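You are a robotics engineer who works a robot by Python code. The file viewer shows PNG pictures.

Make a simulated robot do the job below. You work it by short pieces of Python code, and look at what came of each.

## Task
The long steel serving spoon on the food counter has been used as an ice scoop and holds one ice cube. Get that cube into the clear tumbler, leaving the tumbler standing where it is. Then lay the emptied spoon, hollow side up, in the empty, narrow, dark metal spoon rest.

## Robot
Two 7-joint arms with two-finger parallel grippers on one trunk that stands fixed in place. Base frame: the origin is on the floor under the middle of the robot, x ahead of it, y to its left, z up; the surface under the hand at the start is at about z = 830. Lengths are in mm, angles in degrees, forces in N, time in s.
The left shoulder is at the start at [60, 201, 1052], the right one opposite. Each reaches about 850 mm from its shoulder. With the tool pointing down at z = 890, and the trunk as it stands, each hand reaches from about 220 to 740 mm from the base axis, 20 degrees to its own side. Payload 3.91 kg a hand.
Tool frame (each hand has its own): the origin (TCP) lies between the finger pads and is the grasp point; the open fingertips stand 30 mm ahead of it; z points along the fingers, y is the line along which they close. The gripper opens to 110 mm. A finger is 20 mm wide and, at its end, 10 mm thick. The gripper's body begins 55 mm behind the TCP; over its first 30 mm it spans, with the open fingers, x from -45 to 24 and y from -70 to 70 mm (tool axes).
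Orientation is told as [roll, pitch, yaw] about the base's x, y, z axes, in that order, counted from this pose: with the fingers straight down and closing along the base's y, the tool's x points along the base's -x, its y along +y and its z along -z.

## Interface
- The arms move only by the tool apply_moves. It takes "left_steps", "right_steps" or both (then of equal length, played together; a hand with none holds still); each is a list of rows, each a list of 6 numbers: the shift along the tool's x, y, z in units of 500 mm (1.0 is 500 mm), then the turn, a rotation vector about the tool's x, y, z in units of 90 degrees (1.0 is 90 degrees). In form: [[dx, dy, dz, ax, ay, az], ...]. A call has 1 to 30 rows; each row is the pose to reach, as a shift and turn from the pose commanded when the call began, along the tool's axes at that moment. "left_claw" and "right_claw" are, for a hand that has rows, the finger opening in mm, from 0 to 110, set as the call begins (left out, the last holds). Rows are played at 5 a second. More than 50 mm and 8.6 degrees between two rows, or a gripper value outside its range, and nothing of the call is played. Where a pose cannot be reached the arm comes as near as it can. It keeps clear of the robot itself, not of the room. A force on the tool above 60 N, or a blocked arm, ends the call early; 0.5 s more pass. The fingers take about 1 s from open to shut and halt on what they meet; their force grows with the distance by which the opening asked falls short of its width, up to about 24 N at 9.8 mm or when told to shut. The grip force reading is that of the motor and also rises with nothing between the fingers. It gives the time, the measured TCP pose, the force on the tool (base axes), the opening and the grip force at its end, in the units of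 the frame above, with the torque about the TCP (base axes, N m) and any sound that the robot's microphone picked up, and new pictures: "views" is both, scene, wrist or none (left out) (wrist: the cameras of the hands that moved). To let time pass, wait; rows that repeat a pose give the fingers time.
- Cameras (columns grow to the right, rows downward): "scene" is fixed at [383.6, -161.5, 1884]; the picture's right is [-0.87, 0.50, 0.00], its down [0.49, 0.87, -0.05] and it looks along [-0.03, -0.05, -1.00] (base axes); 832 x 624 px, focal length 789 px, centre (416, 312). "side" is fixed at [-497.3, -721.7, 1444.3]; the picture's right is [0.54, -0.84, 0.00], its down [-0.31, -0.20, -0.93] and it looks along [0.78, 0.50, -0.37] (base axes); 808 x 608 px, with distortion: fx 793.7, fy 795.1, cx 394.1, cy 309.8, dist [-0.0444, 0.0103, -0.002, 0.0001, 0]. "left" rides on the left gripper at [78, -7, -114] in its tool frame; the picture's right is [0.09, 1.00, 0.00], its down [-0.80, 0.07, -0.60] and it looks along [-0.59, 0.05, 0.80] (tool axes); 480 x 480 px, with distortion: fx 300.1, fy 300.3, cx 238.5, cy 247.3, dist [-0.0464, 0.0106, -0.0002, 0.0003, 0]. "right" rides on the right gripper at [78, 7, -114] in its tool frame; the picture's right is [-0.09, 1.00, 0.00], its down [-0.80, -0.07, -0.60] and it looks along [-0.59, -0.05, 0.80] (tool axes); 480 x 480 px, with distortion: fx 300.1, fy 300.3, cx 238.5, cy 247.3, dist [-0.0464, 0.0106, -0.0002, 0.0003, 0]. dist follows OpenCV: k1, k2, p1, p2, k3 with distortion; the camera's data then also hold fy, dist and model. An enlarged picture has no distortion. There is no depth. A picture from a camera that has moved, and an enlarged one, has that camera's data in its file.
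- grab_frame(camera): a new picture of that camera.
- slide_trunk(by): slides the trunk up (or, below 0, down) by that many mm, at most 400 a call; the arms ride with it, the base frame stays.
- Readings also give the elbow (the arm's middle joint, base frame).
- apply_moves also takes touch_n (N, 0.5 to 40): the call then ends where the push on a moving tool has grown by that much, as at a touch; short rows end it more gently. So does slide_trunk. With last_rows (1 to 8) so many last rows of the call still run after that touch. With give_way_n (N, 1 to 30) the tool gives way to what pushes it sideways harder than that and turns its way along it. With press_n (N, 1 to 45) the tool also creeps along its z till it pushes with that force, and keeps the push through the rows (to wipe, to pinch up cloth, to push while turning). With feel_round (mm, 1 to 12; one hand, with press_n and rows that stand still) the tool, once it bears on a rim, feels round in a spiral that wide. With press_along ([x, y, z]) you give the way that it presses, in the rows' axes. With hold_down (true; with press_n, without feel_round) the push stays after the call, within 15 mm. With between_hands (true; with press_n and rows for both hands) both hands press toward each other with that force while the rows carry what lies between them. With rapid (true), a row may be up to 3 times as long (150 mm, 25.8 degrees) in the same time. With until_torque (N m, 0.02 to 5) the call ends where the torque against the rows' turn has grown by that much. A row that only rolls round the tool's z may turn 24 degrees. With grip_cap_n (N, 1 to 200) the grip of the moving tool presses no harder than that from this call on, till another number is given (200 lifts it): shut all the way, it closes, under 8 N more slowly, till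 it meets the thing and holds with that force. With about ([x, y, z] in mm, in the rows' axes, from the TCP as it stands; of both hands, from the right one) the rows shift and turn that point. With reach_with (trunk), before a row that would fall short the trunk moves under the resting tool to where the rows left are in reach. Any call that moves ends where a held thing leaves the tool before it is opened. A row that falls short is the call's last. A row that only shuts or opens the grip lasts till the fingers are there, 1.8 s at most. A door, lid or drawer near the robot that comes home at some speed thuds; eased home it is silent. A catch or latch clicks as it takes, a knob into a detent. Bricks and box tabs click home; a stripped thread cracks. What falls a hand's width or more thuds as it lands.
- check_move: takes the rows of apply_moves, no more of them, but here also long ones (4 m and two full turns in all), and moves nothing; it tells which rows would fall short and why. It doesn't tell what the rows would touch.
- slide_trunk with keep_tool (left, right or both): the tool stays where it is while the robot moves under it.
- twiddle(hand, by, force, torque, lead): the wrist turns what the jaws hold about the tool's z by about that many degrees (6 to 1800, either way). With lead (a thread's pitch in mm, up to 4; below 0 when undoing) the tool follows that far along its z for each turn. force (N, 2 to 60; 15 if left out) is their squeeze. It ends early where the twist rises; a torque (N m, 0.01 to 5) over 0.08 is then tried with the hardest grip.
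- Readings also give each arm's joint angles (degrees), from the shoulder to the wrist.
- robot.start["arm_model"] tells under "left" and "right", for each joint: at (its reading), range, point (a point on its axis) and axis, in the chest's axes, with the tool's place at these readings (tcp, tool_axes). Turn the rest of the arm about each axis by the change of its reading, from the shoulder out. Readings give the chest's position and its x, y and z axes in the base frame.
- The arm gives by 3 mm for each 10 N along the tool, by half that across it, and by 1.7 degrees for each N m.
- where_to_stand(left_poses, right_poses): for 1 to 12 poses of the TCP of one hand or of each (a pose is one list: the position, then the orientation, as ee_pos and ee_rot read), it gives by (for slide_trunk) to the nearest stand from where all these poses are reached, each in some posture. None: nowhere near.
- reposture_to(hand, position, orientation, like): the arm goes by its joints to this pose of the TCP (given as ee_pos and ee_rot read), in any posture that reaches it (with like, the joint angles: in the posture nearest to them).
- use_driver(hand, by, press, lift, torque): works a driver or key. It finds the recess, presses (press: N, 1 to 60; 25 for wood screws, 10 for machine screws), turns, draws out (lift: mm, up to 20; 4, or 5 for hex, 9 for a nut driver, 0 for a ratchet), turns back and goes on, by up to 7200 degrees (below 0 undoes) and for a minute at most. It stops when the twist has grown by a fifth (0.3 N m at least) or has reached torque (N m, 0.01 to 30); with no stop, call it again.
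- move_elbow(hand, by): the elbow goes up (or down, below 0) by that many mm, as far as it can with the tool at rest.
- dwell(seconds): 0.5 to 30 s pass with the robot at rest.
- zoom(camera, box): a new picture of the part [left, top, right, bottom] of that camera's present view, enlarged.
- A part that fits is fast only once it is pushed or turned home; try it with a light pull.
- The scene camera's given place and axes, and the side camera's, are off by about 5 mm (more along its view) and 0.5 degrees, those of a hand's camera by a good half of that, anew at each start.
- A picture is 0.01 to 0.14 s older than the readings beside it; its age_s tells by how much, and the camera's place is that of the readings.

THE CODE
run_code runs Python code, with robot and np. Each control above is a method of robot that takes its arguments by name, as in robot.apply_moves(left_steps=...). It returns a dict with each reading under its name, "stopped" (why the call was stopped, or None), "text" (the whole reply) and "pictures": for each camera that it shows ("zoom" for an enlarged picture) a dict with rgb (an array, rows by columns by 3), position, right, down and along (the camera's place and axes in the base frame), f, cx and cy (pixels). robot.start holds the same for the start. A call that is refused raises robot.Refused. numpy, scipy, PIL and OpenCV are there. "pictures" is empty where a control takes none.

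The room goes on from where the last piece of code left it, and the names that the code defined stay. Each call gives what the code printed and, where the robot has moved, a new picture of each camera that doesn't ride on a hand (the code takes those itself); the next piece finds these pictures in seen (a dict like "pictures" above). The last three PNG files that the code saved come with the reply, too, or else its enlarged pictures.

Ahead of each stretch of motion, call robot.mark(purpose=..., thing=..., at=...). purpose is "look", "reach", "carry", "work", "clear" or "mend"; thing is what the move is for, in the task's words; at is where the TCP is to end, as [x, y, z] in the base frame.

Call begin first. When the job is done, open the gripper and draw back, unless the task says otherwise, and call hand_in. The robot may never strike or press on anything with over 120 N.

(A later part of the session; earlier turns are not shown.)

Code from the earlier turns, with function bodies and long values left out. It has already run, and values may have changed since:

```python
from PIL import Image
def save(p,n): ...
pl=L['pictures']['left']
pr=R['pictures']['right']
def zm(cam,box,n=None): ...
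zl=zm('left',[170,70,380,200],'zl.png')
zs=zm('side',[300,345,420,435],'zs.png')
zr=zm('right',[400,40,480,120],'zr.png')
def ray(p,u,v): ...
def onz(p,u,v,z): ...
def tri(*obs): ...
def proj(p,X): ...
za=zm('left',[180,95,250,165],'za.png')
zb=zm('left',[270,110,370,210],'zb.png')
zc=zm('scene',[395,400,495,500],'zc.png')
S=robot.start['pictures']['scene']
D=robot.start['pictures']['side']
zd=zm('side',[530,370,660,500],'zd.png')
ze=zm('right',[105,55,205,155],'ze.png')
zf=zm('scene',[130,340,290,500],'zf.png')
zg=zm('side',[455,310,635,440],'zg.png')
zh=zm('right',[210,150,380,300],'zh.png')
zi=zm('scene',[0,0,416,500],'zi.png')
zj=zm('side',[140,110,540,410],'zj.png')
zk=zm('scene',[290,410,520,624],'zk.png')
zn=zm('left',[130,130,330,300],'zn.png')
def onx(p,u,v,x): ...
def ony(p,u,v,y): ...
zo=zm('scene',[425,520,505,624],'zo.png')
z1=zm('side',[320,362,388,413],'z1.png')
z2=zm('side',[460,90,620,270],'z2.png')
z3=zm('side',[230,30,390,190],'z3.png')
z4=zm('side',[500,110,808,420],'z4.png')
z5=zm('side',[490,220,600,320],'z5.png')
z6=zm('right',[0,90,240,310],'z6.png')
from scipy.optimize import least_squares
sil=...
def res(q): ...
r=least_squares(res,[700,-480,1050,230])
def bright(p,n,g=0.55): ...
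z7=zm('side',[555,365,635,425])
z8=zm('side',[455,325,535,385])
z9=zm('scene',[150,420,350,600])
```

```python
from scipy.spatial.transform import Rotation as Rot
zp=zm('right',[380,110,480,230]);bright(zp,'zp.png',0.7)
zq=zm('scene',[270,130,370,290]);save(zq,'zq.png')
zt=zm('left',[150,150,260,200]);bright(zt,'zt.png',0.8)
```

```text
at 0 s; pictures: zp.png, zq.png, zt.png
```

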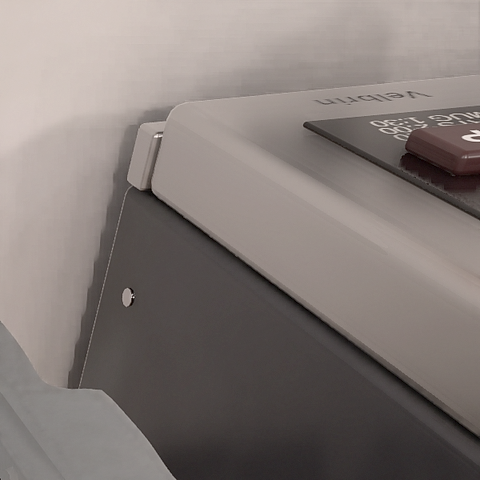

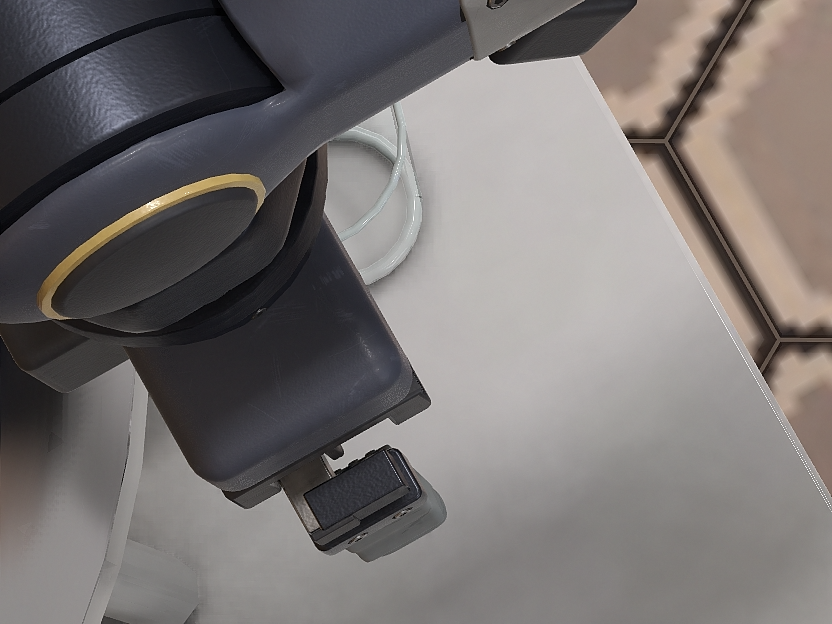

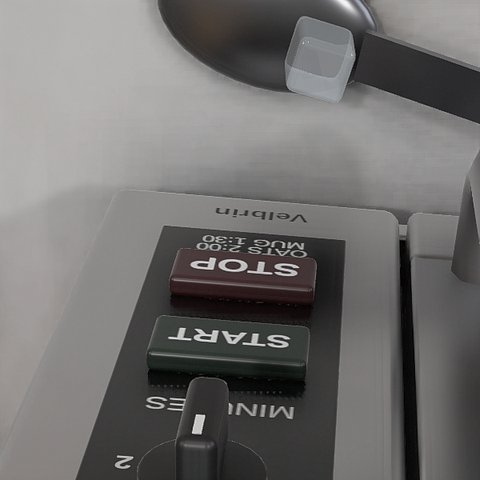

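```python
cams0={'scene':S,'side':D,'left':pl,'right':pr}
def camname(p):
    if 'name' in p: return p['name']
    for n,c in cams0.items():
        if np.linalg.norm(np.array(c['position'])-p['position'])<1: return n
corr={n:np.zeros(6) for n in cams0}
def fix(p,c=None):
    c=corr[camname(p)] if c is None else c
    A=np.array([p['right'],p['down'],p['along']]).T
    B=A@Rot.from_rotvec(np.radians(c[3:])).as_matrix()
    q=dict(p);q['name']=camname(p);q['position']=np.array(p['position'])+A@c[:3];q['right'],q['down'],q['along']=B.T
    return q
pts={'cube':[(zs,336,260),(zc,356,351),(za,296,265)],
'neckN':[(z1,222,288),(zc,438,391),(za,368,222)],
'neckF':[(z1,316,257),(zc,355,419),(za,351,300)],
'rim':[(zd,352,189),(ze,236,267)],'base':[(zd,321,492),(ze,316,195)],
'hT':[(z5,298,184),(zf,214,291)],'hB':[(z5,289,341),(zf,267,278)],
'scrL':[(z5,220,476),(z9,671,114),(zp,127,297)],'scrU':[(zj,586,153),(z9,526,273)],
'panR':[(zs,623,67),(zp,303,122),(zt,163,226),(zk,345,102)],'panL':[(zt,345,240),(zs,403,8)],
'trimF':[(zs,735,266),(zp,139,125)],'trimB':[(zs,778,234),(zp,128,181),(z9,764,63)]}
known=[(z5,82,160,[420.5,-283.9,1133.6]),(z5,121,138,[440.5,-283.9,1133.6]),(z5,571,246,[420.5,-393.9,1133.6]),
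(z3,280,569,[367.8,38.8,1195.6]),(z3,311,560,[387.8,38.8,1195.6]),(zq,338.5,456,[430.5,-283,1218.6]),(zk,664,116,[377.8,-72,1280.6])]
edge=[(pl,10,26),(pl,470,71),(zl,0,21),(zl,479,69),(zq,580,55),(zq,831,500),(S,520,420),(pr,0,32),(pr,230,0),(D,360,446),(D,780,592)]
def perp(p,u,v,X):
    o,d=ray(p,u,v);e=X-o;return e-d*(e@d)
names=list(cams0)
def resid(q,verbose=False):
    C={n:q[6*i:6*i+6] for i,n in enumerate(names)};out=[]
    for n in names:
        s=np.array([4,4,7,.45,.45,.45]) if n in('scene','side') else np.array([2,2,3,.25,.25,.25])
        out+=list(C[n]/s)
    for k,ob in pts.items():
        ob2=[(fix(p,C[camname(p)]),u,v) for p,u,v in ob]
        A=np.zeros((3,3));b=np.zeros(3)
        for p,u,v in ob2:
            o,d=ray(p,u,v);M=np.eye(3)-np.outer(d,d);A+=M;b+=M@o
        X=np.linalg.solve(A,b)
        rr=[perp(p,u,v,X) for p,u,v in ob2]
        for e in rr: out+=list(e/0.7)
        if verbose: print(k,X.round(1),[round(float(np.linalg.norm(e)),1) for e in rr])
    for p,u,v,X in known:
        e=perp(fix(p,C[camname(p)]),u,v,np.array(X));out+=list(e/1.5)
        if verbose: print('known',e.round(1))
    x0,sl,zc_=q[24:27]
    for p,u,v in edge:
        X=onz(fix(p,C[camname(p)]),u,v,zc_);e=X[0]-x0-sl*X[1]/1000;out.append(e/(5 if camname(p)=='side' else 1.5))
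        if verbose: print('edge',X.round(1))
    out.append((zc_-830)/3)
    return np.array(out)
q0=np.zeros(27);q0[24]=315;q0[26]=830
r=least_squares(resid,q0,loss='soft_l1');resid(r.x,True)
for i,n in enumerate(names): corr[n]=r.x[6*i:6*i+6];print(n,corr[n].round(2))
print(r.x[24:])
```

```text
cube [436.  -33.6 858.1] [0.3, 0.4, 0.3]
neckN [426.  -17.8 853.3] [0.1, 0.1, 0.1]
neckF [444.1 -20.6 851.2] [0.1, 0.5, 0.5]
rim [ 414.1 -429.5  935.6] [0.1, 0.1]
base [ 414.9 -429.3  835. ] [0.3, 0.3]
hT [ 651.4 -235.6 1060.2] [0.0, 0.0]
hB [ 651.5 -235.7 1016.3] [0.2, 0.2]
scrL [ 534.5 -180.1  998.2] [82.4, 64.8, 38.1]
scrU [ 556.1 -107.7 1169.6] [0.1, 0.1]
panR [485.2 -83.9 902.7] [0.2, 0.2, 0.1, 0.2]
panL [484.4 -19.9 902.9] [0.1, 0.1]
trimF [ 499.7 -106.8  849.3] [0.2, 0.2]
trimB [ 520.4 -106.3  849.3] [0.1, 0.2, 0.1]
known [ 0.3 -0.9 -0.6]
known [ 0.4 -1.2 -0.4]
known [-0.  -0.3 -0.3]
known [-0.4  0.7  0.8]
known [ 0.4 -0.2  0.9]
known [ 0.1  1.5 -0.3]
known [ 0.4 -0.  -0. ]
edge [ 319.6 -341.4  830.6]
edge [314.7 329.  830.6]
edge [ 319.6 -116.9  830.6]
edge [317.3 187.2 830.6]
edge [ 318.9 -436.4  830.6]
edge [ 319.8 -261.7  830.6]
edge [318.3 -16.6 830.6]
edge [ 322.5 -627.2  830.6]
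edge [ 321.7 -339.5  830.6]
edge [ 324.3 -131.3  830.6]
edge [ 320.3 -702.   830.6]
scene [-1.95  0.27 15.71 -0.4  -0.32 -0.13]
side [ 0.27  0.75  9.12  0.08 -0.01  0.1 ]
left [-0.15 -0.19  0.53  0.02 -0.04 -0.01]
right [-0.77  1.99 -0.14  0.24 -0.14  0.2 ]
[318.04583831  -6.60671641 830.61846385]
at 0 s; pictures: none, as the robot has not moved
```

```python
pts['scrL'][0]=(zj,581,505)
r=least_squares(resid,r.x,loss='soft_l1')
for i,n in enumerate(names): corr[n]=r.x[6*i:6*i+6];print(n,corr[n].round(2))
print(r.x[24:])
F=fix
def T(*obs): return tri(*[(F(p),u,v) for p,u,v in obs])
for k in pts: print(k,T(*pts[k]))
# spoon edges: near edge plane from scene+side+left
def plane_of(p,a,b):
    o,d1=ray(F(p),*a);_,d2=ray(F(p),*b);n=np.cross(d1,d2);return o,n/np.linalg.norm(n)
for nm,obs in (('near',[(zc,(438,391),(513,623)),(za,(368,222),(479,258)),(z1,(222,288),(45,163))]),('far',[(zc,(355,419),(419,623)),(za,(351,300),(479,344)),(z1,(316,257),(92,99))])):
    N=np.array([plane_of(*o)[1] for o in obs]);u,s,vt=np.linalg.svd(N);d=vt[-1]*np.sign(vt[-1][1]);print(nm,d.round(3),s.round(4),np.degrees(np.arctan2(d[0],d[1])),np.degrees(np.arcsin(d[2])))
# ellipsoid fit
silb=[(z1,195,365),(z1,320,297),(z1,560,353),(z1,692,478),(z1,560,548),(z1,400,520),(z1,260,448),(z1,660,527),(z1,650,407),
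(zc,295,50),(zc,209,190),(zc,471,290),(zc,400,105),(zc,245,330),(zc,230,90),(zc,455,380),(zc,450,190),
(za,46,165),(za,160,87),(za,300,125),(za,370,187),(za,200,309),(za,90,250),(za,75,108),
(zr,151,265),(zr,360,116),(zr,290,364),(zr,200,180),(zr,190,332),(zr,460,140)]
def rese(q):
    c=q[:3];Rm=Rot.from_euler('ZX',[q[6],q[7]],degrees=True).as_matrix();ax=q[3:6];out=[]
    for p,u,v in silb:
        o,d=ray(F(p),u,v);o2=Rm.T@(o-c)/ax;d2=Rm.T@d/ax;d2/=np.linalg.norm(d2);e=o2-d2*(o2@d2);n=np.linalg.norm(e)
        out.append((n-1)/np.linalg.norm(e/n/ax))
    return out
e=least_squares(rese,[430,-54,842,24,38,8,-10,0]);print(e.x.round(1),np.round(e.fun,1))
```

```text
scene [-1.72  0.49 11.92 -0.4  -0.34 -0.19]
side [ 0.75 -0.01  4.88  0.02 -0.04  0.14]
left [ 0.3  -0.19  0.54  0.02  0.01  0.03]
right [-0.95  0.57 -1.03  0.04 -0.17  0.16]
[317.98416392  -6.51282126 829.99862103]
cube (array([436.4, -32.6, 856.5]), [0.2, 0.4, 0.3])
neckN (array([426.4, -16.8, 851.7]), [0.2, 0.1, 0.0])
neckF (array([444.5, -19.6, 849.5]), [0.1, 0.4, 0.5])
rim (array([ 413.9, -430.4,  934.7]), [0.3, 0.3])
base (array([ 415. , -430.2,  833.5]), [0.3, 0.3])
hT (array([ 653.4, -235.4, 1059.1]), [0.0, 0.0])
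hB (array([ 653.5, -235.5, 1015. ]), [0.2, 0.2])
scrL (array([ 557. , -107.4,  870.1]), [0.1, 0.1, 0.2])
scrU (array([ 557.4, -107. , 1169.2]), [0.1, 0.1])
panR (array([485.7, -83.1, 901.2]), [0.0, 0.3, 0.1, 0.3])
panL (array([485. , -18.9, 901.5]), [0.0, 0.0])
trimF (array([ 500. , -106.5,  847.9]), [0.1, 0.1])
trimB (array([ 521.1, -105.6,  847.4]), [0.1, 0.3, 0.2])
near [0.182 0.967 0.18 ] [1.6388 0.5602 0.0235] 10.63735499082977 10.357992995107459
far [0.192 0.965 0.178] [1.6425 0.5496 0.0141] 11.251441383177355 10.279497345977829
[ 4.293e+02 -5.180e+01  8.402e+02  2.480e+01  4.130e+01  2.000e-01
 -1.080e+01  1.900e+00] [ 0.4  0.1 -0.3 -0.3  0.3  0.1 -0.3 -0.  -0.1 -0.2  0.4  0.3  0.2  0.6
  0.5 -0.1  0.4  0.2 -0.1 -0.3 -0.3 -0.6 -0.2  0.7  0.1  0.1 -0.2 -1.4
  0.  -0.3]
at 0 s; pictures: none, as the robot has not moved
```

```python
np.set_printoptions(suppress=True,precision=2,linewidth=150)
for t in (0.2,3,5,7,9):
    e=least_squares(lambda q: rese(np.r_[q[:5],t,q[5:]]),[430,-54,842,24,38,-10,0]);print(t,e.x.round(1),round(float(np.sqrt(np.mean(e.fun**2))),2))
def onplane(p,u,v,P,n):
    o,d=ray(p,u,v);return o+d*((np.array(P)-o)@n)/(d@n)
for yaw in (10,10.8,11.5):
    n=np.array([np.cos(np.radians(yaw)),-np.sin(np.radians(yaw)),0])
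    print(yaw,'near',[onplane(F(zb),*q,[426.4,-16.8,851],n).round(1) for q in [(88,179),(308,230),(420,236)]])
    print(yaw,'far ',[onplane(F(zb),*q,[444.5,-19.6,850],n).round(1) for q in [(75,229),(290,277),(396,281)]])
print('scene far edge',[onz(F(zo),*q,865).round(1) for q in [(348,190),(455,300),(510,465),(575,620)]],'near',[onz(F(zo),*q,865).round(1) for q in [(435,5),(555,345),(582,415)]])
print('cube corners',[onz(F(z1),*q,866).round(1) for q in [(259,186),(362,160),(455,187),(347,215)]],[onz(F(z1),*q,847).round(1) for q in [(256,320),(347,352),(452,322)]])
```

```text
0.2 [429.3 -51.8 840.2  24.8  41.3 -10.8   1.9] 0.4
3 [429.3 -51.9 840.2  24.8  41.3 -10.8   1.7] 0.41
5 [429.3 -51.9 840.2  24.7  41.3 -10.8   1.2] 0.45
7 [429.3 -51.9 840.2  24.6  41.3 -10.8   0.6] 0.53
9 [429.3 -51.9 840.2  24.5  41.3 -10.9  -0.2] 0.69
10 near [array([441.6,  69.4, 874.9]), array([455.9, 150.5, 862.2]), array([465.4, 204.5, 828.4])]
10 far  [array([460.2,  69.2, 869.7]), array([474.5, 150.5, 857.6]), array([483.5, 201.7, 827. ])]
10.8 near [array([443. ,  70.3, 870.2]), array([459. , 153.9, 852.8]), array([469.7, 210.4, 815. ])]
10.8 far  [array([461.6,  70. , 865.5]), array([477.5, 153.5, 849.3]), array([487.7, 206.8, 815.4])]
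11.5 near [array([444.3,  71.2, 866. ]), array([461.8, 157. , 844.2]), array([473.7, 215.9, 802.6])]
11.5 far  [array([462.9,  70.8, 861.7]), array([480.3, 156.2, 841.7]), array([491.5, 211.5, 804.7])]
scene far edge [array([475.1,  81.4, 865. ]), array([466.8, 112.2, 865. ]), array([473.7, 147.5, 865. ]), array([477.7, 181.9, 865. ])] near [array([440.2,  57. , 865. ]), array([453.2, 130.6, 865. ]), array([455.4, 145.9, 865. ])]
cube corners [array([431.5, -20. , 866. ]), array([445.5, -27.2, 866. ]), array([445.6, -42.8, 866. ]), array([430.8, -35.3, 866. ])] [array([428.5, -21. , 847. ]), array([427.6, -37.1, 847. ]), array([442.6, -44. , 847. ])]
at 0 s; pictures: none, as the robot has not moved
```

```python
rimobs=[(zf,370,75),(zf,500,285),(zf,572,410),(zf,580,445),(zf,562,486),(zf,490,533),(zf,425,570),(zf,390,576),(zf,357,552),(zf,218,312),
(z8,162,333),(z8,230,272),(z8,305,212),(z8,370,200),(z8,430,207),(z8,807,295),(z8,200,371),(z8,500,444),(z8,807,521),(z7,135,202),(z7,340,252),
(zh,190,262),(zh,385,240),(zh,265,357),(zh,395,346),(zh,420,335),(zh,427,318)]
def rrect(P,q):
    cx,y1,hw,rc,yaw=q;c,s=np.cos(np.radians(yaw)),np.sin(np.radians(yaw))
    dx,dy=P[0]-cx,P[1]-y1;a=abs(c*dx+s*dy)-(hw-rc);b=(-s*dx+c*dy)+rc
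    return np.hypot(max(a,0),max(b,0))+min(max(a,b),0)-rc
e=least_squares(lambda q:[rrect(onz(F(p),u,v,q[5]),q[:5]) for p,u,v in rimobs],[680,-140,42,20,0,848],loss='soft_l1');print(e.x,e.fun.round(1))
zr_=e.x[5]
print('rim far',[onz(F(z7),*q,zr_).round(1) for q in [(340,252),(380,262),(410,267),(435,268)]])
print('bottom far',[onz(F(z7),*q,831).round(1) for q in [(123,237),(300,282),(340,291),(375,297),(420,299),(450,297),(475,292)]])
print('bottom near',[onz(F(z8),*q,831).round(1) for q in [(245,410),(270,421),(300,431),(350,446),(500,483),(807,559)]])
def res(q):
    c=q[:3];out=[]
    for p,u,v in sil:
        o,d=ray(F(p),u,v); out.append(np.linalg.norm(np.cross(c-o,d))-q[3])
    return out
r2=least_squares(res,[700,-480,1050,230]);print('dish',r2.x.round(1),np.round(r2.fun,1))
print('hinge',[onz(F(zf),*q,1059).round(1) for q in [(214,291),(90,362),(180,230),(55,300)]])
print('mw top',[onz(F(z9),*q,1192).round(1) for q in [(640,222),(0,585),(760,162)]], 'side bottom',[onz(F(z9),*q,847.5).round(1) for q in [(764,63),(0,497)]],[onz(F(z8),*q,847.5).round(1) for q in [(0,262),(362,0)]])
print('door handle',T((zk,572,285),(zn,324,97)),T((zk,603,425),(zn,364,312)),T((zk,433,210),(zn,158,246)))
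print('lid handle corner',T((z4,345,380),(z6,255,140)),'root',T((z4,367,346),(z6,296,283)), onx(F(z4),370,440,405))
print('leg foot',T((zg,423,495),(zh,92,85)),'leg top',T((zg,490,255),(zh,77,182)))
print('heater box',T((zd,409,183),(z6,368,147)), onx(F(zd),396,328,500))
print('door bottom',onx(F(zb),45,352,484),onx(F(zb),30,296,484))
```

```text
[ 681.6  -139.75   42.29   17.95    1.44  845.38] [-1.1  1.   0.7 -0.6 -0.6  0.2 -0.3  0.  -0.4 -0.5 -0.1 -0.5 -0.2  0.   0.2 -0.2  0.  -0.7 -0.1  0.7  0.6 -1.6  0.6 -0.   0.5  1.8  1.3]
rim far [array([ 644.3, -361.2,  845.4]), array([ 644.4, -367.9,  845.4]), array([ 645.3, -372.6,  845.4]), array([ 647.2, -376.1,  845.4])]
bottom far [array([ 657.4, -320.1,  831. ]), array([ 657.8, -350.8,  831. ]), array([ 658.3, -357.4,  831. ]), array([ 659.4, -363. ,  831. ]), array([ 662.7, -369.5,  831. ]), array([ 666. , -373.4,  831. ]), array([ 669.9, -376.3,  831. ])]
bottom near [array([ 657.4, -155.3,  831. ]), array([ 655.8, -161. ,  831. ]), array([ 655. , -167.3,  831. ]), array([ 654.3, -177.4,  831. ]), array([ 655.1, -205.7,  831. ]), array([ 656.6, -262.2,  831. ])]
dish [ 662.3 -477.1 1054.3  215.1] [ 1.1  1.7  1.1 -2.9 -1.8 -1.1 -0.8  0.7  0.2  2.3 -3.4 -0.2  2.3  2.2 -1.4]
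hinge [array([ 653.4, -235.4, 1059. ]), array([ 690.8, -235.2, 1059. ]), array([ 653.6, -253.9, 1059. ]), array([ 691.1, -254. , 1059. ])]
mw top [array([ 521.2, -105.8, 1192. ]), array([ 701.2, -105.9, 1192. ]), array([ 488.2, -104. , 1192. ])] side bottom [array([ 521.3, -105.6,  847.5]), array([ 845.9, -105.5,  847.5])] [array([ 657.3, -105.8,  847.5]), array([ 801.1, -106.1,  847.5])]
door handle (array([439.9,  27.1, 925.2]), [2.2, 2.2]) (array([ 440. ,   25.9, 1141. ]), [1.2, 1.2]) (array([ 459.6,  -50.5, 1076.1]), [0.0, 0.0])
lid handle corner (array([ 408.1, -413.6, 1083.3]), [1.1, 1.1]) root (array([ 458.5, -410.8, 1091.2]), [0.3, 0.3]) [ 405.   -435.7  1048.11]
leg foot (array([ 525.8, -342.1,  844. ]), [0.1, 0.1]) leg top (array([ 537.6, -352.6,  932.1]), [1.8, 1.8])
heater box (array([ 473.8, -421.3,  904.2]), [7.6, 7.6]) [ 500.   -421.48  843.01]
door bottom [484.    57.65 918.2 ] [484.    57.57 872.12]
at 0 s; pictures: none, as the robot has not moved
```

```python
R0=np.diag([-1.,1,-1])
def rot2R(rpy): return Rot.from_euler('xyz',rpy,degrees=True).as_matrix()@R0
def R2rot(Rm): return Rot.from_matrix(Rm@R0.T).as_euler('xyz',degrees=True)
def rv(ax,deg): ax=np.array(ax,float);return Rot.from_rotvec(ax/np.linalg.norm(ax)*np.radians(deg)).as_matrix()
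def boxpts(lo,hi,st=6):
    g=[np.linspace(a,b,max(2,int((b-a)/st)+1)) for a,b in zip(lo,hi)]
    P=np.stack(np.meshgrid(*g),-1).reshape(-1,3)
    m=(np.isclose(P,lo)|np.isclose(P,hi)).any(1);return P[m]
def cylpts(r,z0,z1,st=7):
    a=np.linspace(0,2*np.pi,36,endpoint=False)
    return np.array([[r*np.cos(t),r*np.sin(t),z] for z in np.linspace(z0,z1,max(2,int(abs(z1-z0)/st)+1)) for t in a])
def sph(r,n=400):
    i=np.arange(n)+.5;z=1-2*i/n;t=np.pi*(1+5**.5)*i;s=np.sqrt(1-z*z);return r*np.c_[s*np.cos(t),s*np.sin(t),z]
Ac=np.array([[-0.09,1,0],[-0.8,-0.07,-0.6],[-0.59,-0.05,0.8]])
def handparts(w):
    h=w/2
    f=np.r_[boxpts([-10,h,0],[10,h+10,30],4),boxpts([-10,h,-55],[10,h+15,0])]
    return {'finger':np.r_[f,f*[1,-1,1]],'rail':boxpts([-19,-57,-75],[19,57,-55]),'body':boxpts([-24,-57,-102],[24,57,-75]),
     'motor':boxpts([-45,-24,-104],[-24,24,-72]),'flange':cylpts(37,-137,-102),'cam':boxpts([-14,-14,-28],[14,14,0],5)@Ac+[78,7,-114],
     'link':cylpts(36,-205,-137),'wrist':sph(52)+[0,0,-205]}
def sbox(P,lo,hi):
    c=(np.array(lo)+hi)/2;h=(np.array(hi)-lo)/2;q=np.abs(P-c)-h
    return np.linalg.norm(np.maximum(q,0),axis=1)+np.minimum(q.max(1),0)
def scap(P,a,b,r):
    a=np.array(a,float);d=np.array(b)-a;t=np.clip((P-a)@d/(d@d),0,1);return np.linalg.norm(P-a-t[:,None]*d,axis=1)-r
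def scyl(P,c,r,z0,z1):
    q=np.c_[np.linalg.norm(P[:,:2]-c,axis=1)-r,np.abs(P[:,2]-(z0+z1)/2)-(z1-z0)/2]
    return np.linalg.norm(np.maximum(q,0),axis=1)+np.minimum(q.max(1),0)
ENV={'counter':lambda P:sbox(P,[318,-2000,0],[1000,2000,830]),'mw':lambda P:sbox(P,[485,-106,847.5],[900,440,1192]),
'doorh':lambda P:np.min([scap(P,[440,26,925],[440,26,1141],12),scap(P,[440,26,925],[485,26,925],12),scap(P,[440,26,1141],[485,26,1141],12)],0),
'knob':lambda P:sbox(P,[458,-75,920],[485,-27,1085]),
'dish':lambda P:np.maximum(np.linalg.norm(P-[662,-477,1054],axis=1)-216,890-P[:,2]),
'hinge':lambda P:sbox(P,[653,-270,1015],[691,-235,1059]),'lidh':lambda P:sbox(P,[400,-550,1047],[465,-408,1092]),
'leg':lambda P:scap(P,[524,-340,830],[540,-355,950],13),'tumbler':lambda P:scyl(P,[414,-430],36,830,936),
'heater':lambda P:sbox(P,[475,-535,840],[660,-420,905])}
def clear(p,Rm,w,n=4,parts=None,skip=()):
    out=[]
    for k,Q in (parts or handparts(w)).items():
        P=Q@Rm.T+p
        for e,fn in ENV.items():
            if e not in skip: out.append((round(float(fn(P).min()),1),k,e))
    return sorted(out)[:n]
for q in [(252,350),(262,410),(283,458),(300,485),(350,528),(400,555)]:
    o,d=ray(F(z4),*q);print(round(np.linalg.norm(np.cross(np.array([662,-477,1054])-o,d)),1),end=' ')
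print()
# spoon frame: origin at tip (on counter level), Y along handle, X across (away from robot), Z up
def hz(s): return np.interp(s,[76,165,247,300],[19,38,28,2])
def grasp_in_spoon(s,th,al,side=1,d=22,slope=-7):
    Rb=np.array([[0,side,0],[side,0,0],[0,0,-1.]]).T
    Rm=rv([1,0,0],slope)@rv([0,1,0],-th)@rv([1,0,0],al-slope)@Rb
    return np.array([0,s,hz(s)])-d*Rm[:,2],Rm
HP=handparts(40)
for side in (1,-1):
  for th,ex in ((24,0),(24,8),(30,0),(30,8),(36,0)):
    best=[]
    for s in (178,190,205,220,235):
      for al in range(-20,25,4):
        g,Rg=grasp_in_spoon(s,th,al,side)
        Rs=rv([0,0,1],-10);c1=clear(np.array([421.6,-92.5,830])+Rs@g,Rs@Rg,40,1,HP)
        Rs=rv([0,1,0],-ex);c2=clear(np.array([683,-388,831])+Rs@g,Rs@Rg,30,2,HP)
        best.append((min(c1[0][0]+4,c2[0][0]),s,al,c1,c2))
    best.sort(reverse=True);print(side,th,ex)
    for b in best[:2]: print('   ',b)
```

```text
215.8 216.3 215.1 214.5 206.8 200.2 
1 24 0
    (-1.0, 178, 0, [(0.8, 'finger', 'mw')], [(-1.0, 'cam', 'mw'), (3.7, 'flange', 'hinge')])
    (-2.3, 190, 4, [(-1.1, 'finger', 'mw')], [(-2.3, 'cam', 'mw'), (2.7, 'wrist', 'dish')])
1 24 8
    (1.4, 178, 4, [(-0.1, 'motor', 'doorh')], [(1.4, 'wrist', 'dish'), (9.7, 'cam', 'mw')])
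    (-1.0, 178, 0, [(0.8, 'finger', 'mw')], [(-1.0, 'cam', 'mw'), (12.4, 'body', 'hinge')])
1 30 0
    (-0.1, 178, 0, [(1.5, 'finger', 'mw')], [(-0.1, 'cam', 'mw'), (11.1, 'wrist', 'dish')])
    (-1.2, 190, 4, [(-0.3, 'finger', 'mw')], [(-1.2, 'cam', 'mw'), (7.2, 'wrist', 'dish')])
1 30 8
    (5.8, 178, 4, [(1.8, 'finger', 'mw')], [(8.1, 'wrist', 'dish'), (10.8, 'cam', 'mw')])
    (4.0, 190, 8, [(0.0, 'finger', 'mw')], [(4.0, 'wrist', 'dish'), (10.0, 'cam', 'mw')])
1 36 0
    (1.6, 178, 4, [(2.9, 'finger', 'mw')], [(1.6, 'wrist', 'dish'), (9.8, 'motor', 'dish')])
    (1.1, 178, 0, [(2.6, 'finger', 'mw')], [(1.1, 'cam', 'mw'), (13.2, 'finger', 'counter')])
-1 24 0
    (-3.4, 220, -4, [(-6.7, 'finger', 'mw')], [(-3.4, 'wrist', 'mw'), (2.8, 'cam', 'dish')])
    (-3.9, 205, -8, [(-4.3, 'finger', 'mw')], [(-3.9, 'wrist', 'mw'), (-1.9, 'cam', 'dish')])
-1 24 8
    (-2.5, 220, 0, [(-6.5, 'finger', 'mw')], [(0.4, 'cam', 'dish'), (9.2, 'finger', 'counter')])
    (-3.4, 220, -4, [(-6.7, 'finger', 'mw')], [(-3.4, 'wrist', 'mw'), (8.5, 'motor', 'mw')])
-1 30 0
    (-2.1, 220, -4, [(-6.0, 'finger', 'mw')], [(-2.1, 'wrist', 'mw'), (5.9, 'cam', 'dish')])
    (-2.7, 205, -8, [(-3.7, 'finger', 'mw')], [(-2.7, 'wrist', 'mw'), (1.5, 'cam', 'dish')])
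-1 30 8
    (0.6000000000000001, 205, -4, [(-3.4, 'finger', 'mw')], [(0.7, 'cam', 'dish'), (8.3, 'finger', 'counter')])
    (-1.7999999999999998, 220, 0, [(-5.8, 'finger', 'mw')], [(5.2, 'cam', 'dish'), (7.1, 'finger', 'counter')])
-1 36 0
    (-0.7000000000000002, 220, 0, [(-4.7, 'finger', 'mw')], [(0.6, 'cam', 'dish'), (8.1, 'finger', 'counter')])
    (-1.0999999999999996, 220, -4, [(-5.1, 'finger', 'mw')], [(-0.5, 'wrist', 'mw'), (7.5, 'finger', 'counter')])
at 0 s; pictures: none, as the robot has not moved
```

```python
print([(onx(F(zo),*q,422.8)-[377.8,-16.2,1225.6]).round(1) for q in [(417,55),(437,140),(555,340)]])
print('wrist caps',ony(F(zq),152,247,-298).round(1),ony(F(zq),152,247,-293).round(1),[onz(F(zi),*q,1368.6).round(1) for q in [(192,160),(215,113),(298,90),(240,245),(365,205)]])
HP=handparts(32)
for th,ex,psi in ((25,5,8),(25,10,8),(30,0,8),(30,5,8),(30,10,5),(30,10,8),(34,4,8)):
    best=[]
    for s in (176,180,185,190,200):
      for al in range(-2,14,2):
        g,Rg=grasp_in_spoon(s,th,al,1)
        Rs=rv([0,0,1],-10);c1=clear(np.array([421.6,-92.5,830])+Rs@g,Rs@Rg,32,2,HP)
        Rs=rv([0,0,1],psi)@rv([0,1,0],-ex);c2=clear(np.array([693,-386,831])+Rs@g,Rs@Rg,30,3,HP)
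        best.append((min(c1[0][0]+6,c2[0][0]),s,al,c1,c2))
    best.sort(reverse=True);print(th,ex,psi)
    for b in best[:2]: print('   ',b)
g,Rg=grasp_in_spoon(180,30,3,1)
Rs=rv([0,0,1],-10);Pg=np.array([421.6,-92.5,830])+Rs@g;RG=Rs@Rg
Rs=rv([0,0,1],8)@rv([0,1,0],-5);Pp=np.array([693,-386,831])+Rs@g;RP=Rs@Rg
print(Pg,R2rot(RG),Pp,R2rot(RP))
print(robot.where_to_stand(right_poses=[list(Pg)+list(R2rot(RG)),list(Pp)+list(R2rot(RP))])['text'])
```

```text
[array([ 45. , -11.7,  48.5]), array([ 45. , -12.1,  92.7]), array([45. , 16.9, 84.2])]
wrist caps [ 429.  -298.  1383.8] [ 427.4 -293.  1401.8] [array([ 465.3, -370.8, 1368.6]), array([ 443.1, -386.6, 1368.6]), array([ 399.7, -375.9, 1368.6]), array([ 465. , -319.6, 1368.6]), array([ 398.7, -306. , 1368.6])]
25 5 8
    (6.3, 176, -2, [(4.7, 'finger', 'mw'), (8.0, 'motor', 'doorh')], [(6.3, 'cam', 'mw'), (9.4, 'wrist', 'dish'), (11.1, 'body', 'hinge')])
    (5.6, 180, 0, [(4.2, 'finger', 'mw'), (8.0, 'motor', 'doorh')], [(5.6, 'wrist', 'dish'), (7.7, 'cam', 'mw'), (12.1, 'body', 'hinge')])
25 10 8
    (9.8, 180, 0, [(4.2, 'finger', 'mw'), (8.0, 'motor', 'doorh')], [(9.8, 'cam', 'mw'), (11.1, 'wrist', 'dish'), (15.0, 'finger', 'counter')])
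    (8.3, 176, -2, [(4.7, 'finger', 'mw'), (8.0, 'motor', 'doorh')], [(8.3, 'cam', 'mw'), (14.9, 'wrist', 'dish'), (15.2, 'finger', 'counter')])
30 0 8
    (6.5, 176, -2, [(5.2, 'finger', 'mw'), (14.0, 'motor', 'doorh')], [(6.5, 'cam', 'mw'), (7.6, 'wrist', 'dish'), (11.1, 'body', 'hinge')])
    (3.6, 180, 0, [(4.6, 'finger', 'mw'), (13.6, 'motor', 'doorh')], [(3.6, 'wrist', 'dish'), (7.9, 'cam', 'mw'), (12.0, 'body', 'hinge')])
30 5 8
    (9.0, 180, 0, [(4.6, 'finger', 'mw'), (13.6, 'motor', 'doorh')], [(9.0, 'wrist', 'dish'), (10.0, 'cam', 'mw'), (15.0, 'motor', 'dish')])
    (8.6, 176, -2, [(5.2, 'finger', 'mw'), (14.0, 'motor', 'doorh')], [(8.6, 'cam', 'mw'), (12.8, 'wrist', 'dish'), (14.7, 'body', 'hinge')])
30 10 5
    (10.8, 180, 2, [(4.8, 'finger', 'mw'), (11.0, 'motor', 'doorh')], [(11.2, 'cam', 'mw'), (12.2, 'wrist', 'dish'), (13.8, 'finger', 'counter')])
    (9.7, 176, 0, [(5.3, 'finger', 'mw'), (11.5, 'motor', 'doorh')], [(9.7, 'cam', 'mw'), (14.1, 'finger', 'counter'), (15.9, 'wrist', 'dish')])
30 10 8
    (11.3, 176, 0, [(5.3, 'finger', 'mw'), (11.5, 'motor', 'doorh')], [(12.2, 'wrist', 'dish'), (13.6, 'motor', 'dish'), (14.1, 'finger', 'counter')])
    (10.6, 180, 0, [(4.6, 'finger', 'mw'), (13.6, 'motor', 'doorh')], [(12.1, 'cam', 'mw'), (13.6, 'finger', 'counter'), (15.8, 'wrist', 'dish')])
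34 4 8
    (11.1, 180, 0, [(5.1, 'finger', 'mw'), (14.9, 'finger', 'counter')], [(11.1, 'wrist', 'dish'), (11.6, 'cam', 'mw'), (14.6, 'finger', 'counter')])
    (10.1, 176, -2, [(5.7, 'finger', 'mw'), (15.1, 'finger', 'counter')], [(10.1, 'cam', 'mw'), (14.8, 'finger', 'counter'), (14.8, 'wrist', 'dish')])
[441.93  85.16 885.26] [ 29.77   1.68 -95.02] [ 652.7  -211.41  885.11] [ 34.75   1.24 -76.89]
by: 0.0
at 0 s; pictures: scene, side
```

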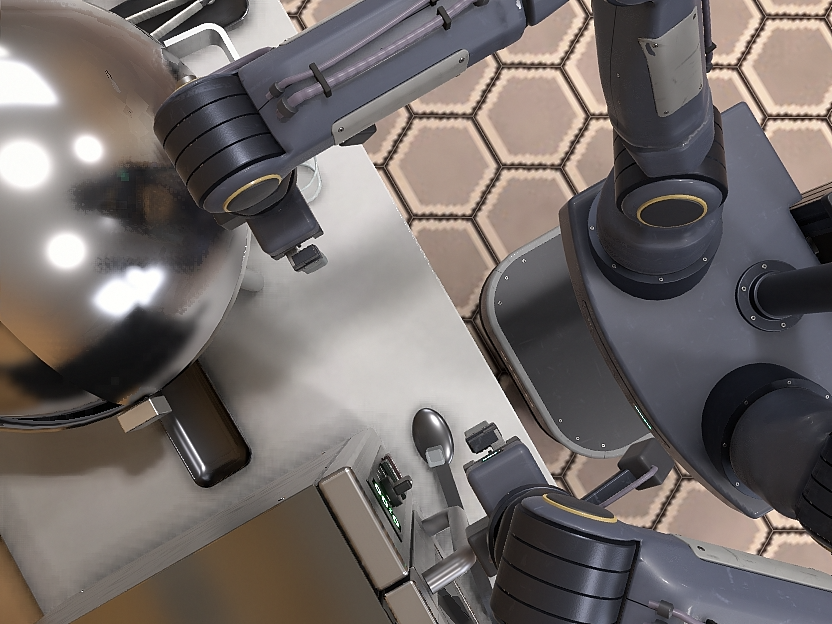

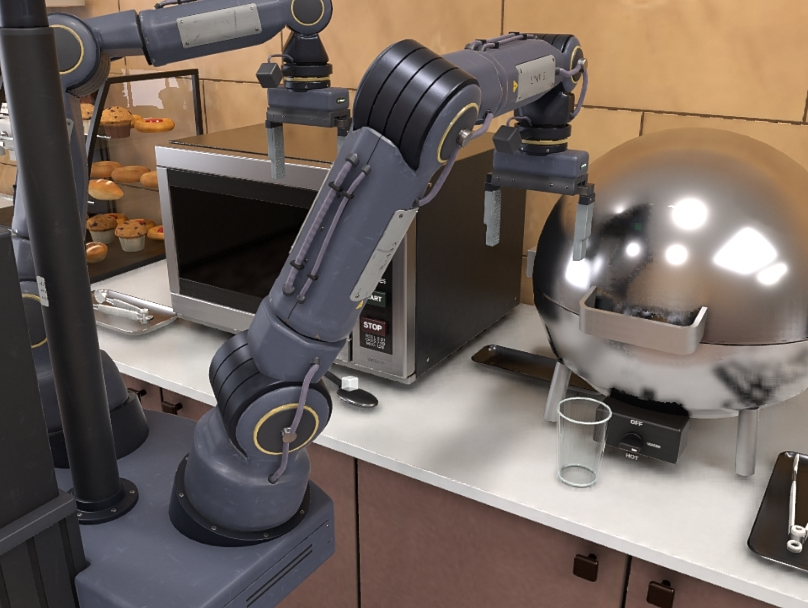

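```python
_hp=handparts
def handparts(w):
    h=_hp(w);h['motor']=boxpts([-45,-17,-95],[-24,17,-53]);return h
HP=handparts(32)
from scipy.spatial.transform import Slerp
from math import comb
st=dict(robot.start)
def pose(h,s=None):
    s=s or st;return np.array(s[h+'_ee_pos'],float),rot2R(s[h+'_ee_rot'])
def rows(h,path,base=None):
    p0,Ra=base or pose(h)
    return [[float(v) for v in np.r_[Ra.T@(p-p0)/500,Rot.from_matrix(Ra.T@Rm).as_rotvec(degrees=True)/90]] for p,Rm in path]
def bez(ps,t):
    n=len(ps)-1;return sum(comb(n,i)*t**i*(1-t)**(n-i)*np.array(p,float) for i,p in enumerate(ps))
def sl(Ra,Rb,t): return Ra@Rot.from_rotvec(Rot.from_matrix(Ra.T@Rb).as_rotvec()*t).as_matrix()
def ease(t): t=min(max(t,0),1);return t*t*(3-2*t)
def steps(path,start):
    P=[start]+path
    return max(np.linalg.norm(a[0]-b[0]) for a,b in zip(P,P[1:])).round(1),max(np.degrees(Rot.from_matrix(a[1].T@b[1]).magnitude()) for a,b in zip(P,P[1:])).round(1)
def do(**k):
    global st
    r=robot.apply_moves(**k);st.update(r);print(r['text']);return r
g,Rg=grasp_in_spoon(180,27,0,1)
Rs=rv([0,0,1],-10);Pg=np.array([421.6,-92.5,830])+Rs@g;RG=Rs@Rg
Ppre=Pg-65*RG[:,2]
p0,Ra=pose('right');l0,La=pose('left')
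N=22
pathR=[(bez([p0,[385,-200,1090],[345,75,1040],Ppre],ease(i/N)),sl(Ra,RG,ease(i/N))) for i in range(1,N+1)]
Lend=np.array([360,270,1226.])
pathL=[(l0+(Lend-l0)*ease(i/13),La) for i in range(1,N+1)]
print(Ppre,steps(pathR,(p0,Ra)),steps(pathL,(l0,La)))
for p,Rm in pathR[::2]+pathR[-1:]: print(p.round(),clear(p,Rm,32,2,HP),(p-205*Rm[:,2]).round())
print(robot.check_move(left_steps=rows('left',pathL),right_steps=rows('right',pathR))['text'])
```

```text
[414.05  90.44 943.83] (np.float64(39.6), np.float64(6.8)) (np.float64(33.0), np.float64(0.0))
[ 430. -336. 1162.] [(46.3, 'finger', 'dish'), (60.2, 'motor', 'dish')] [ 430. -337. 1367.]
[ 424. -317. 1153.] [(58.8, 'finger', 'dish'), (68.1, 'motor', 'dish')] [ 420. -320. 1358.]
[ 413. -278. 1136.] [(86.5, 'finger', 'dish'), (87.8, 'motor', 'dish')] [ 402. -286. 1340.]
[ 400. -221. 1114.] [(89.9, 'rail', 'mw'), (91.3, 'body', 'mw')] [ 378. -234. 1317.]
[ 388. -152. 1089.] [(61.1, 'rail', 'mw'), (61.7, 'body', 'mw')] [ 352. -167. 1290.]
[ 379.  -78. 1062.] [(46.3, 'finger', 'knob'), (59.9, 'rail', 'knob')] [ 330.  -93. 1261.]
[ 377.  -11. 1034.] [(23.0, 'rail', 'doorh'), (27.3, 'finger', 'doorh')] [ 314.  -22. 1229.]
[ 382.   40. 1006.] [(12.9, 'finger', 'doorh'), (13.0, 'rail', 'doorh')] [ 307.   35. 1197.]
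[392.  72. 980.] [(25.9, 'rail', 'doorh'), (26.0, 'body', 'doorh')] [ 309.   74. 1167.]
[404.  86. 958.] [(30.2, 'body', 'doorh'), (31.4, 'rail', 'doorh')] [ 316.   95. 1143.]
[413.  90. 946.] [(29.7, 'body', 'doorh'), (31.6, 'rail', 'doorh')] [ 322.  103. 1129.]
[414.  90. 944.] [(29.5, 'body', 'doorh'), (31.5, 'rail', 'doorh')] [ 323.  104. 1127.]
every row is in reach
at 0 s; pictures: scene, side
```

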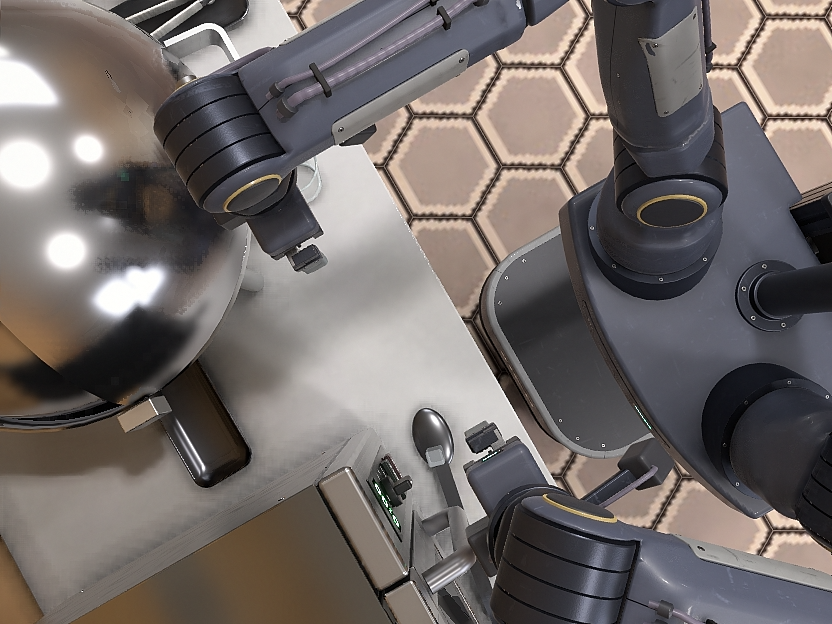

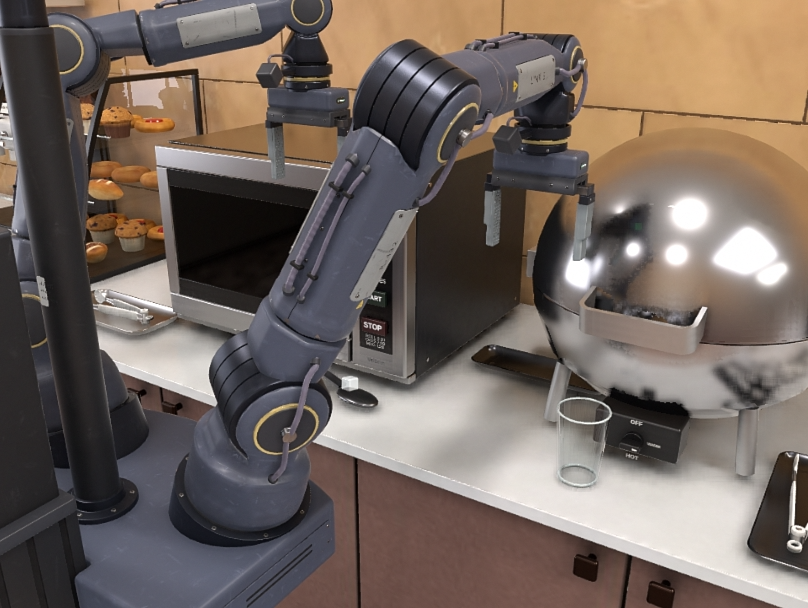

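```python
pathR=[(bez([p0,[385,-200,1090],[305,85,1030],Ppre],ease(i/N)),sl(Ra,RG,ease(i/N))) for i in range(1,N+1)]
print(min(clear(p,Rm,32,1,HP)[0] for p,Rm in pathR),steps(pathR,(p0,Ra)))
robot.mark(purpose='reach',thing='serving spoon',at=[float(v) for v in Pg])
r=do(left_steps=rows('left',pathL),right_steps=rows('right',pathR),right_claw=34,views='wrist')
pl2=r['pictures']['left'];pr2=r['pictures']['right'];pl2['name']='left';pr2['name']='right'
save(pl2,'l.png');save(pr2,'r.png')
```

```text
(29.5, 'body', 'doorh') (np.float64(40.8), np.float64(6.8))
time: 5.6
left_ee_pos: [359.0, 272.1, 1225.8]
left_ee_rot: [-0.1, 0.0, 0.0]
left_ft_force: [0.2, -0.1, -0.5]
left_moment: [0.01, 0.01, 0.0]
left_width: 110.0
left_gripper_force: 0.1
left_joint angles: [-26.3, -0.9, -13.7, 83.2, -20.2, 101.5, 9.3]
left_elbow: [55.9, 317.3, 1366.6]
right_ee_pos: [412.5, 91.1, 945.1]
right_ee_rot: [26.6, -0.9, -96.8]
right_ft_force: [-0.4, 0.2, -0.1]
right_moment: [0.0, -0.02, 0.0]
right_width: 34.4
right_gripper_force: 0.0
right_joint angles: [-66.3, 48.5, -21.7, 102.4, -33.3, 36.7, 171.1]
right_elbow: [160.9, -62.2, 1341.7]
left joints allow a turn about the tool's z of: [180.0, -160.0]
right joints allow a turn about the tool's z of: [50.0, -360.0]
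trunk travel left (down, up): [-496.0, 94.0]
chest position: [1.7, 0.9, 1052.1]
chest axes: [[1.0, 0.0, -0.0011], [0.0, 1.0, -0.0011], [0.0011, 0.0011, 1.0]]
at 6 s; pictures: scene, side, l.png, r.png
```

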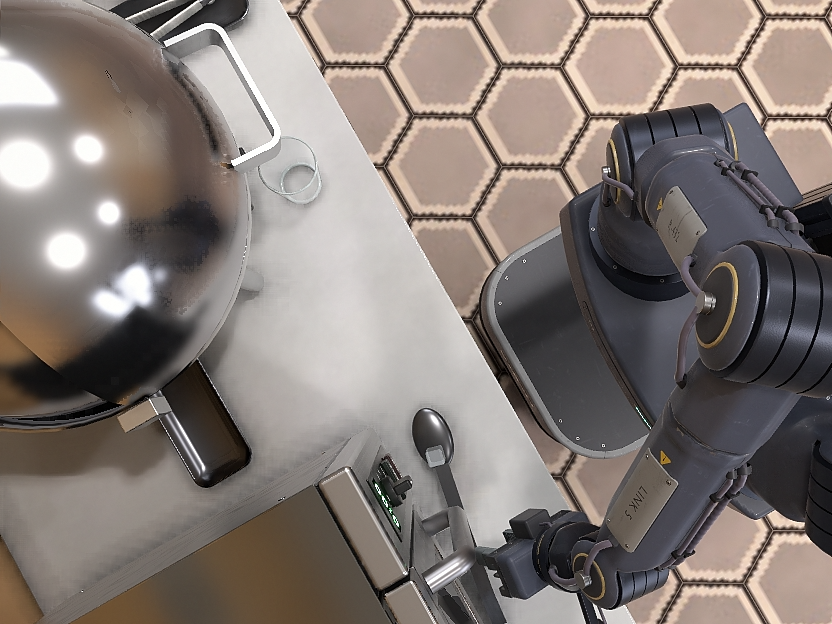

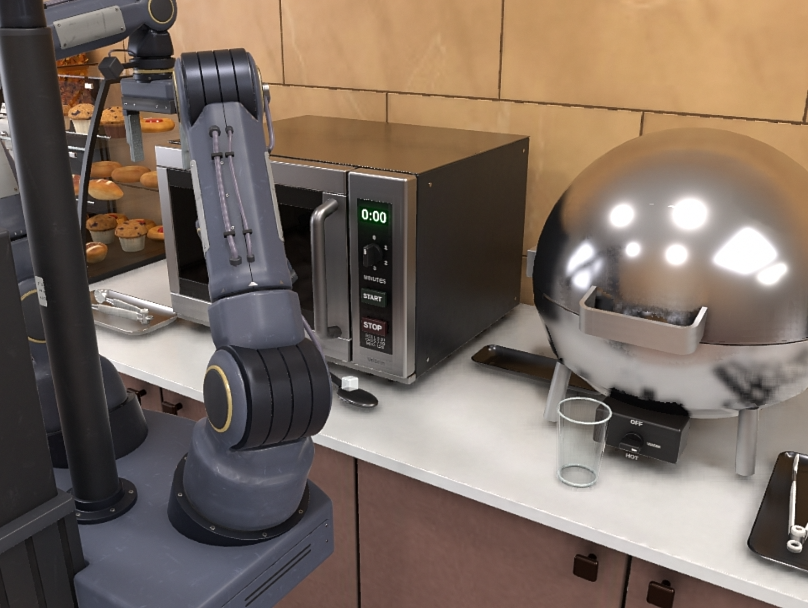

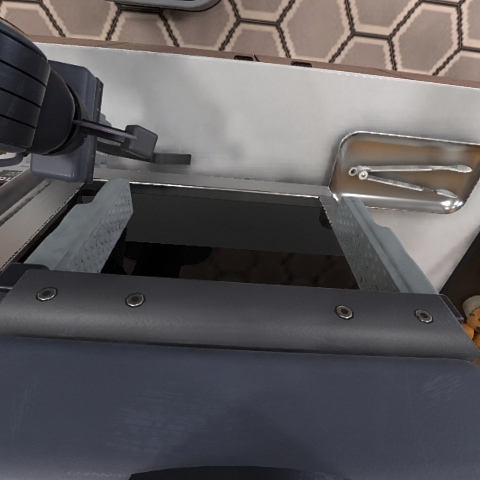

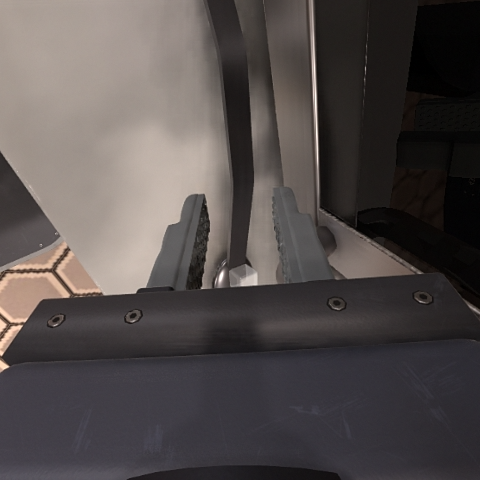

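```python
def zm(cam,box,n=None,g=1.0):
    p=robot.zoom(camera=cam,box=box)['pictures']['zoom'];p['name']=cam
    if n: bright(p,n,g)
    return p
y1=zm('right',[130,0,350,220],'y1.png',0.7)
y2=zm('left',[130,120,210,200],'y2.png',0.7)
y3=zm('scene',[420,504,580,624],'y3.png',0.8)
```

```text
at 6 s; pictures: y1.png, y2.png, y3.png
```

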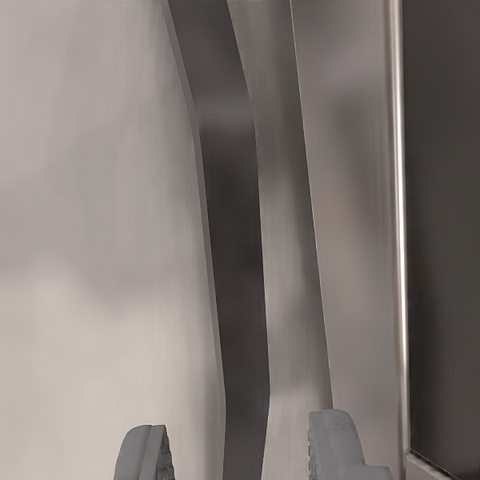

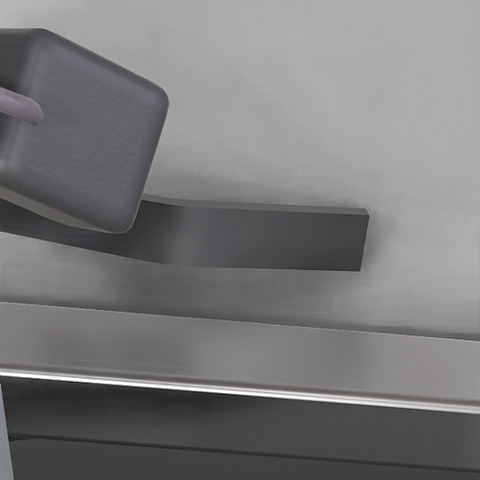

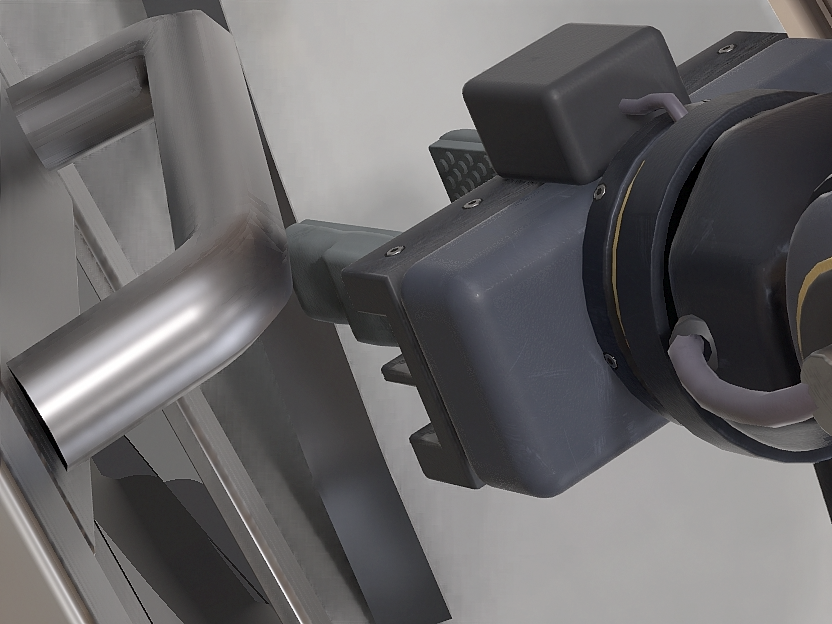

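```python
y4=zm('right',[175,165,305,295],'y4.png',0.7)
y5=zm('scene',[225,115,355,215],'y5.png')
y6=zm('side',[320,362,388,413],'y6.png')
```

```text
at 6 s; pictures: y4.png, y5.png, y6.png
```

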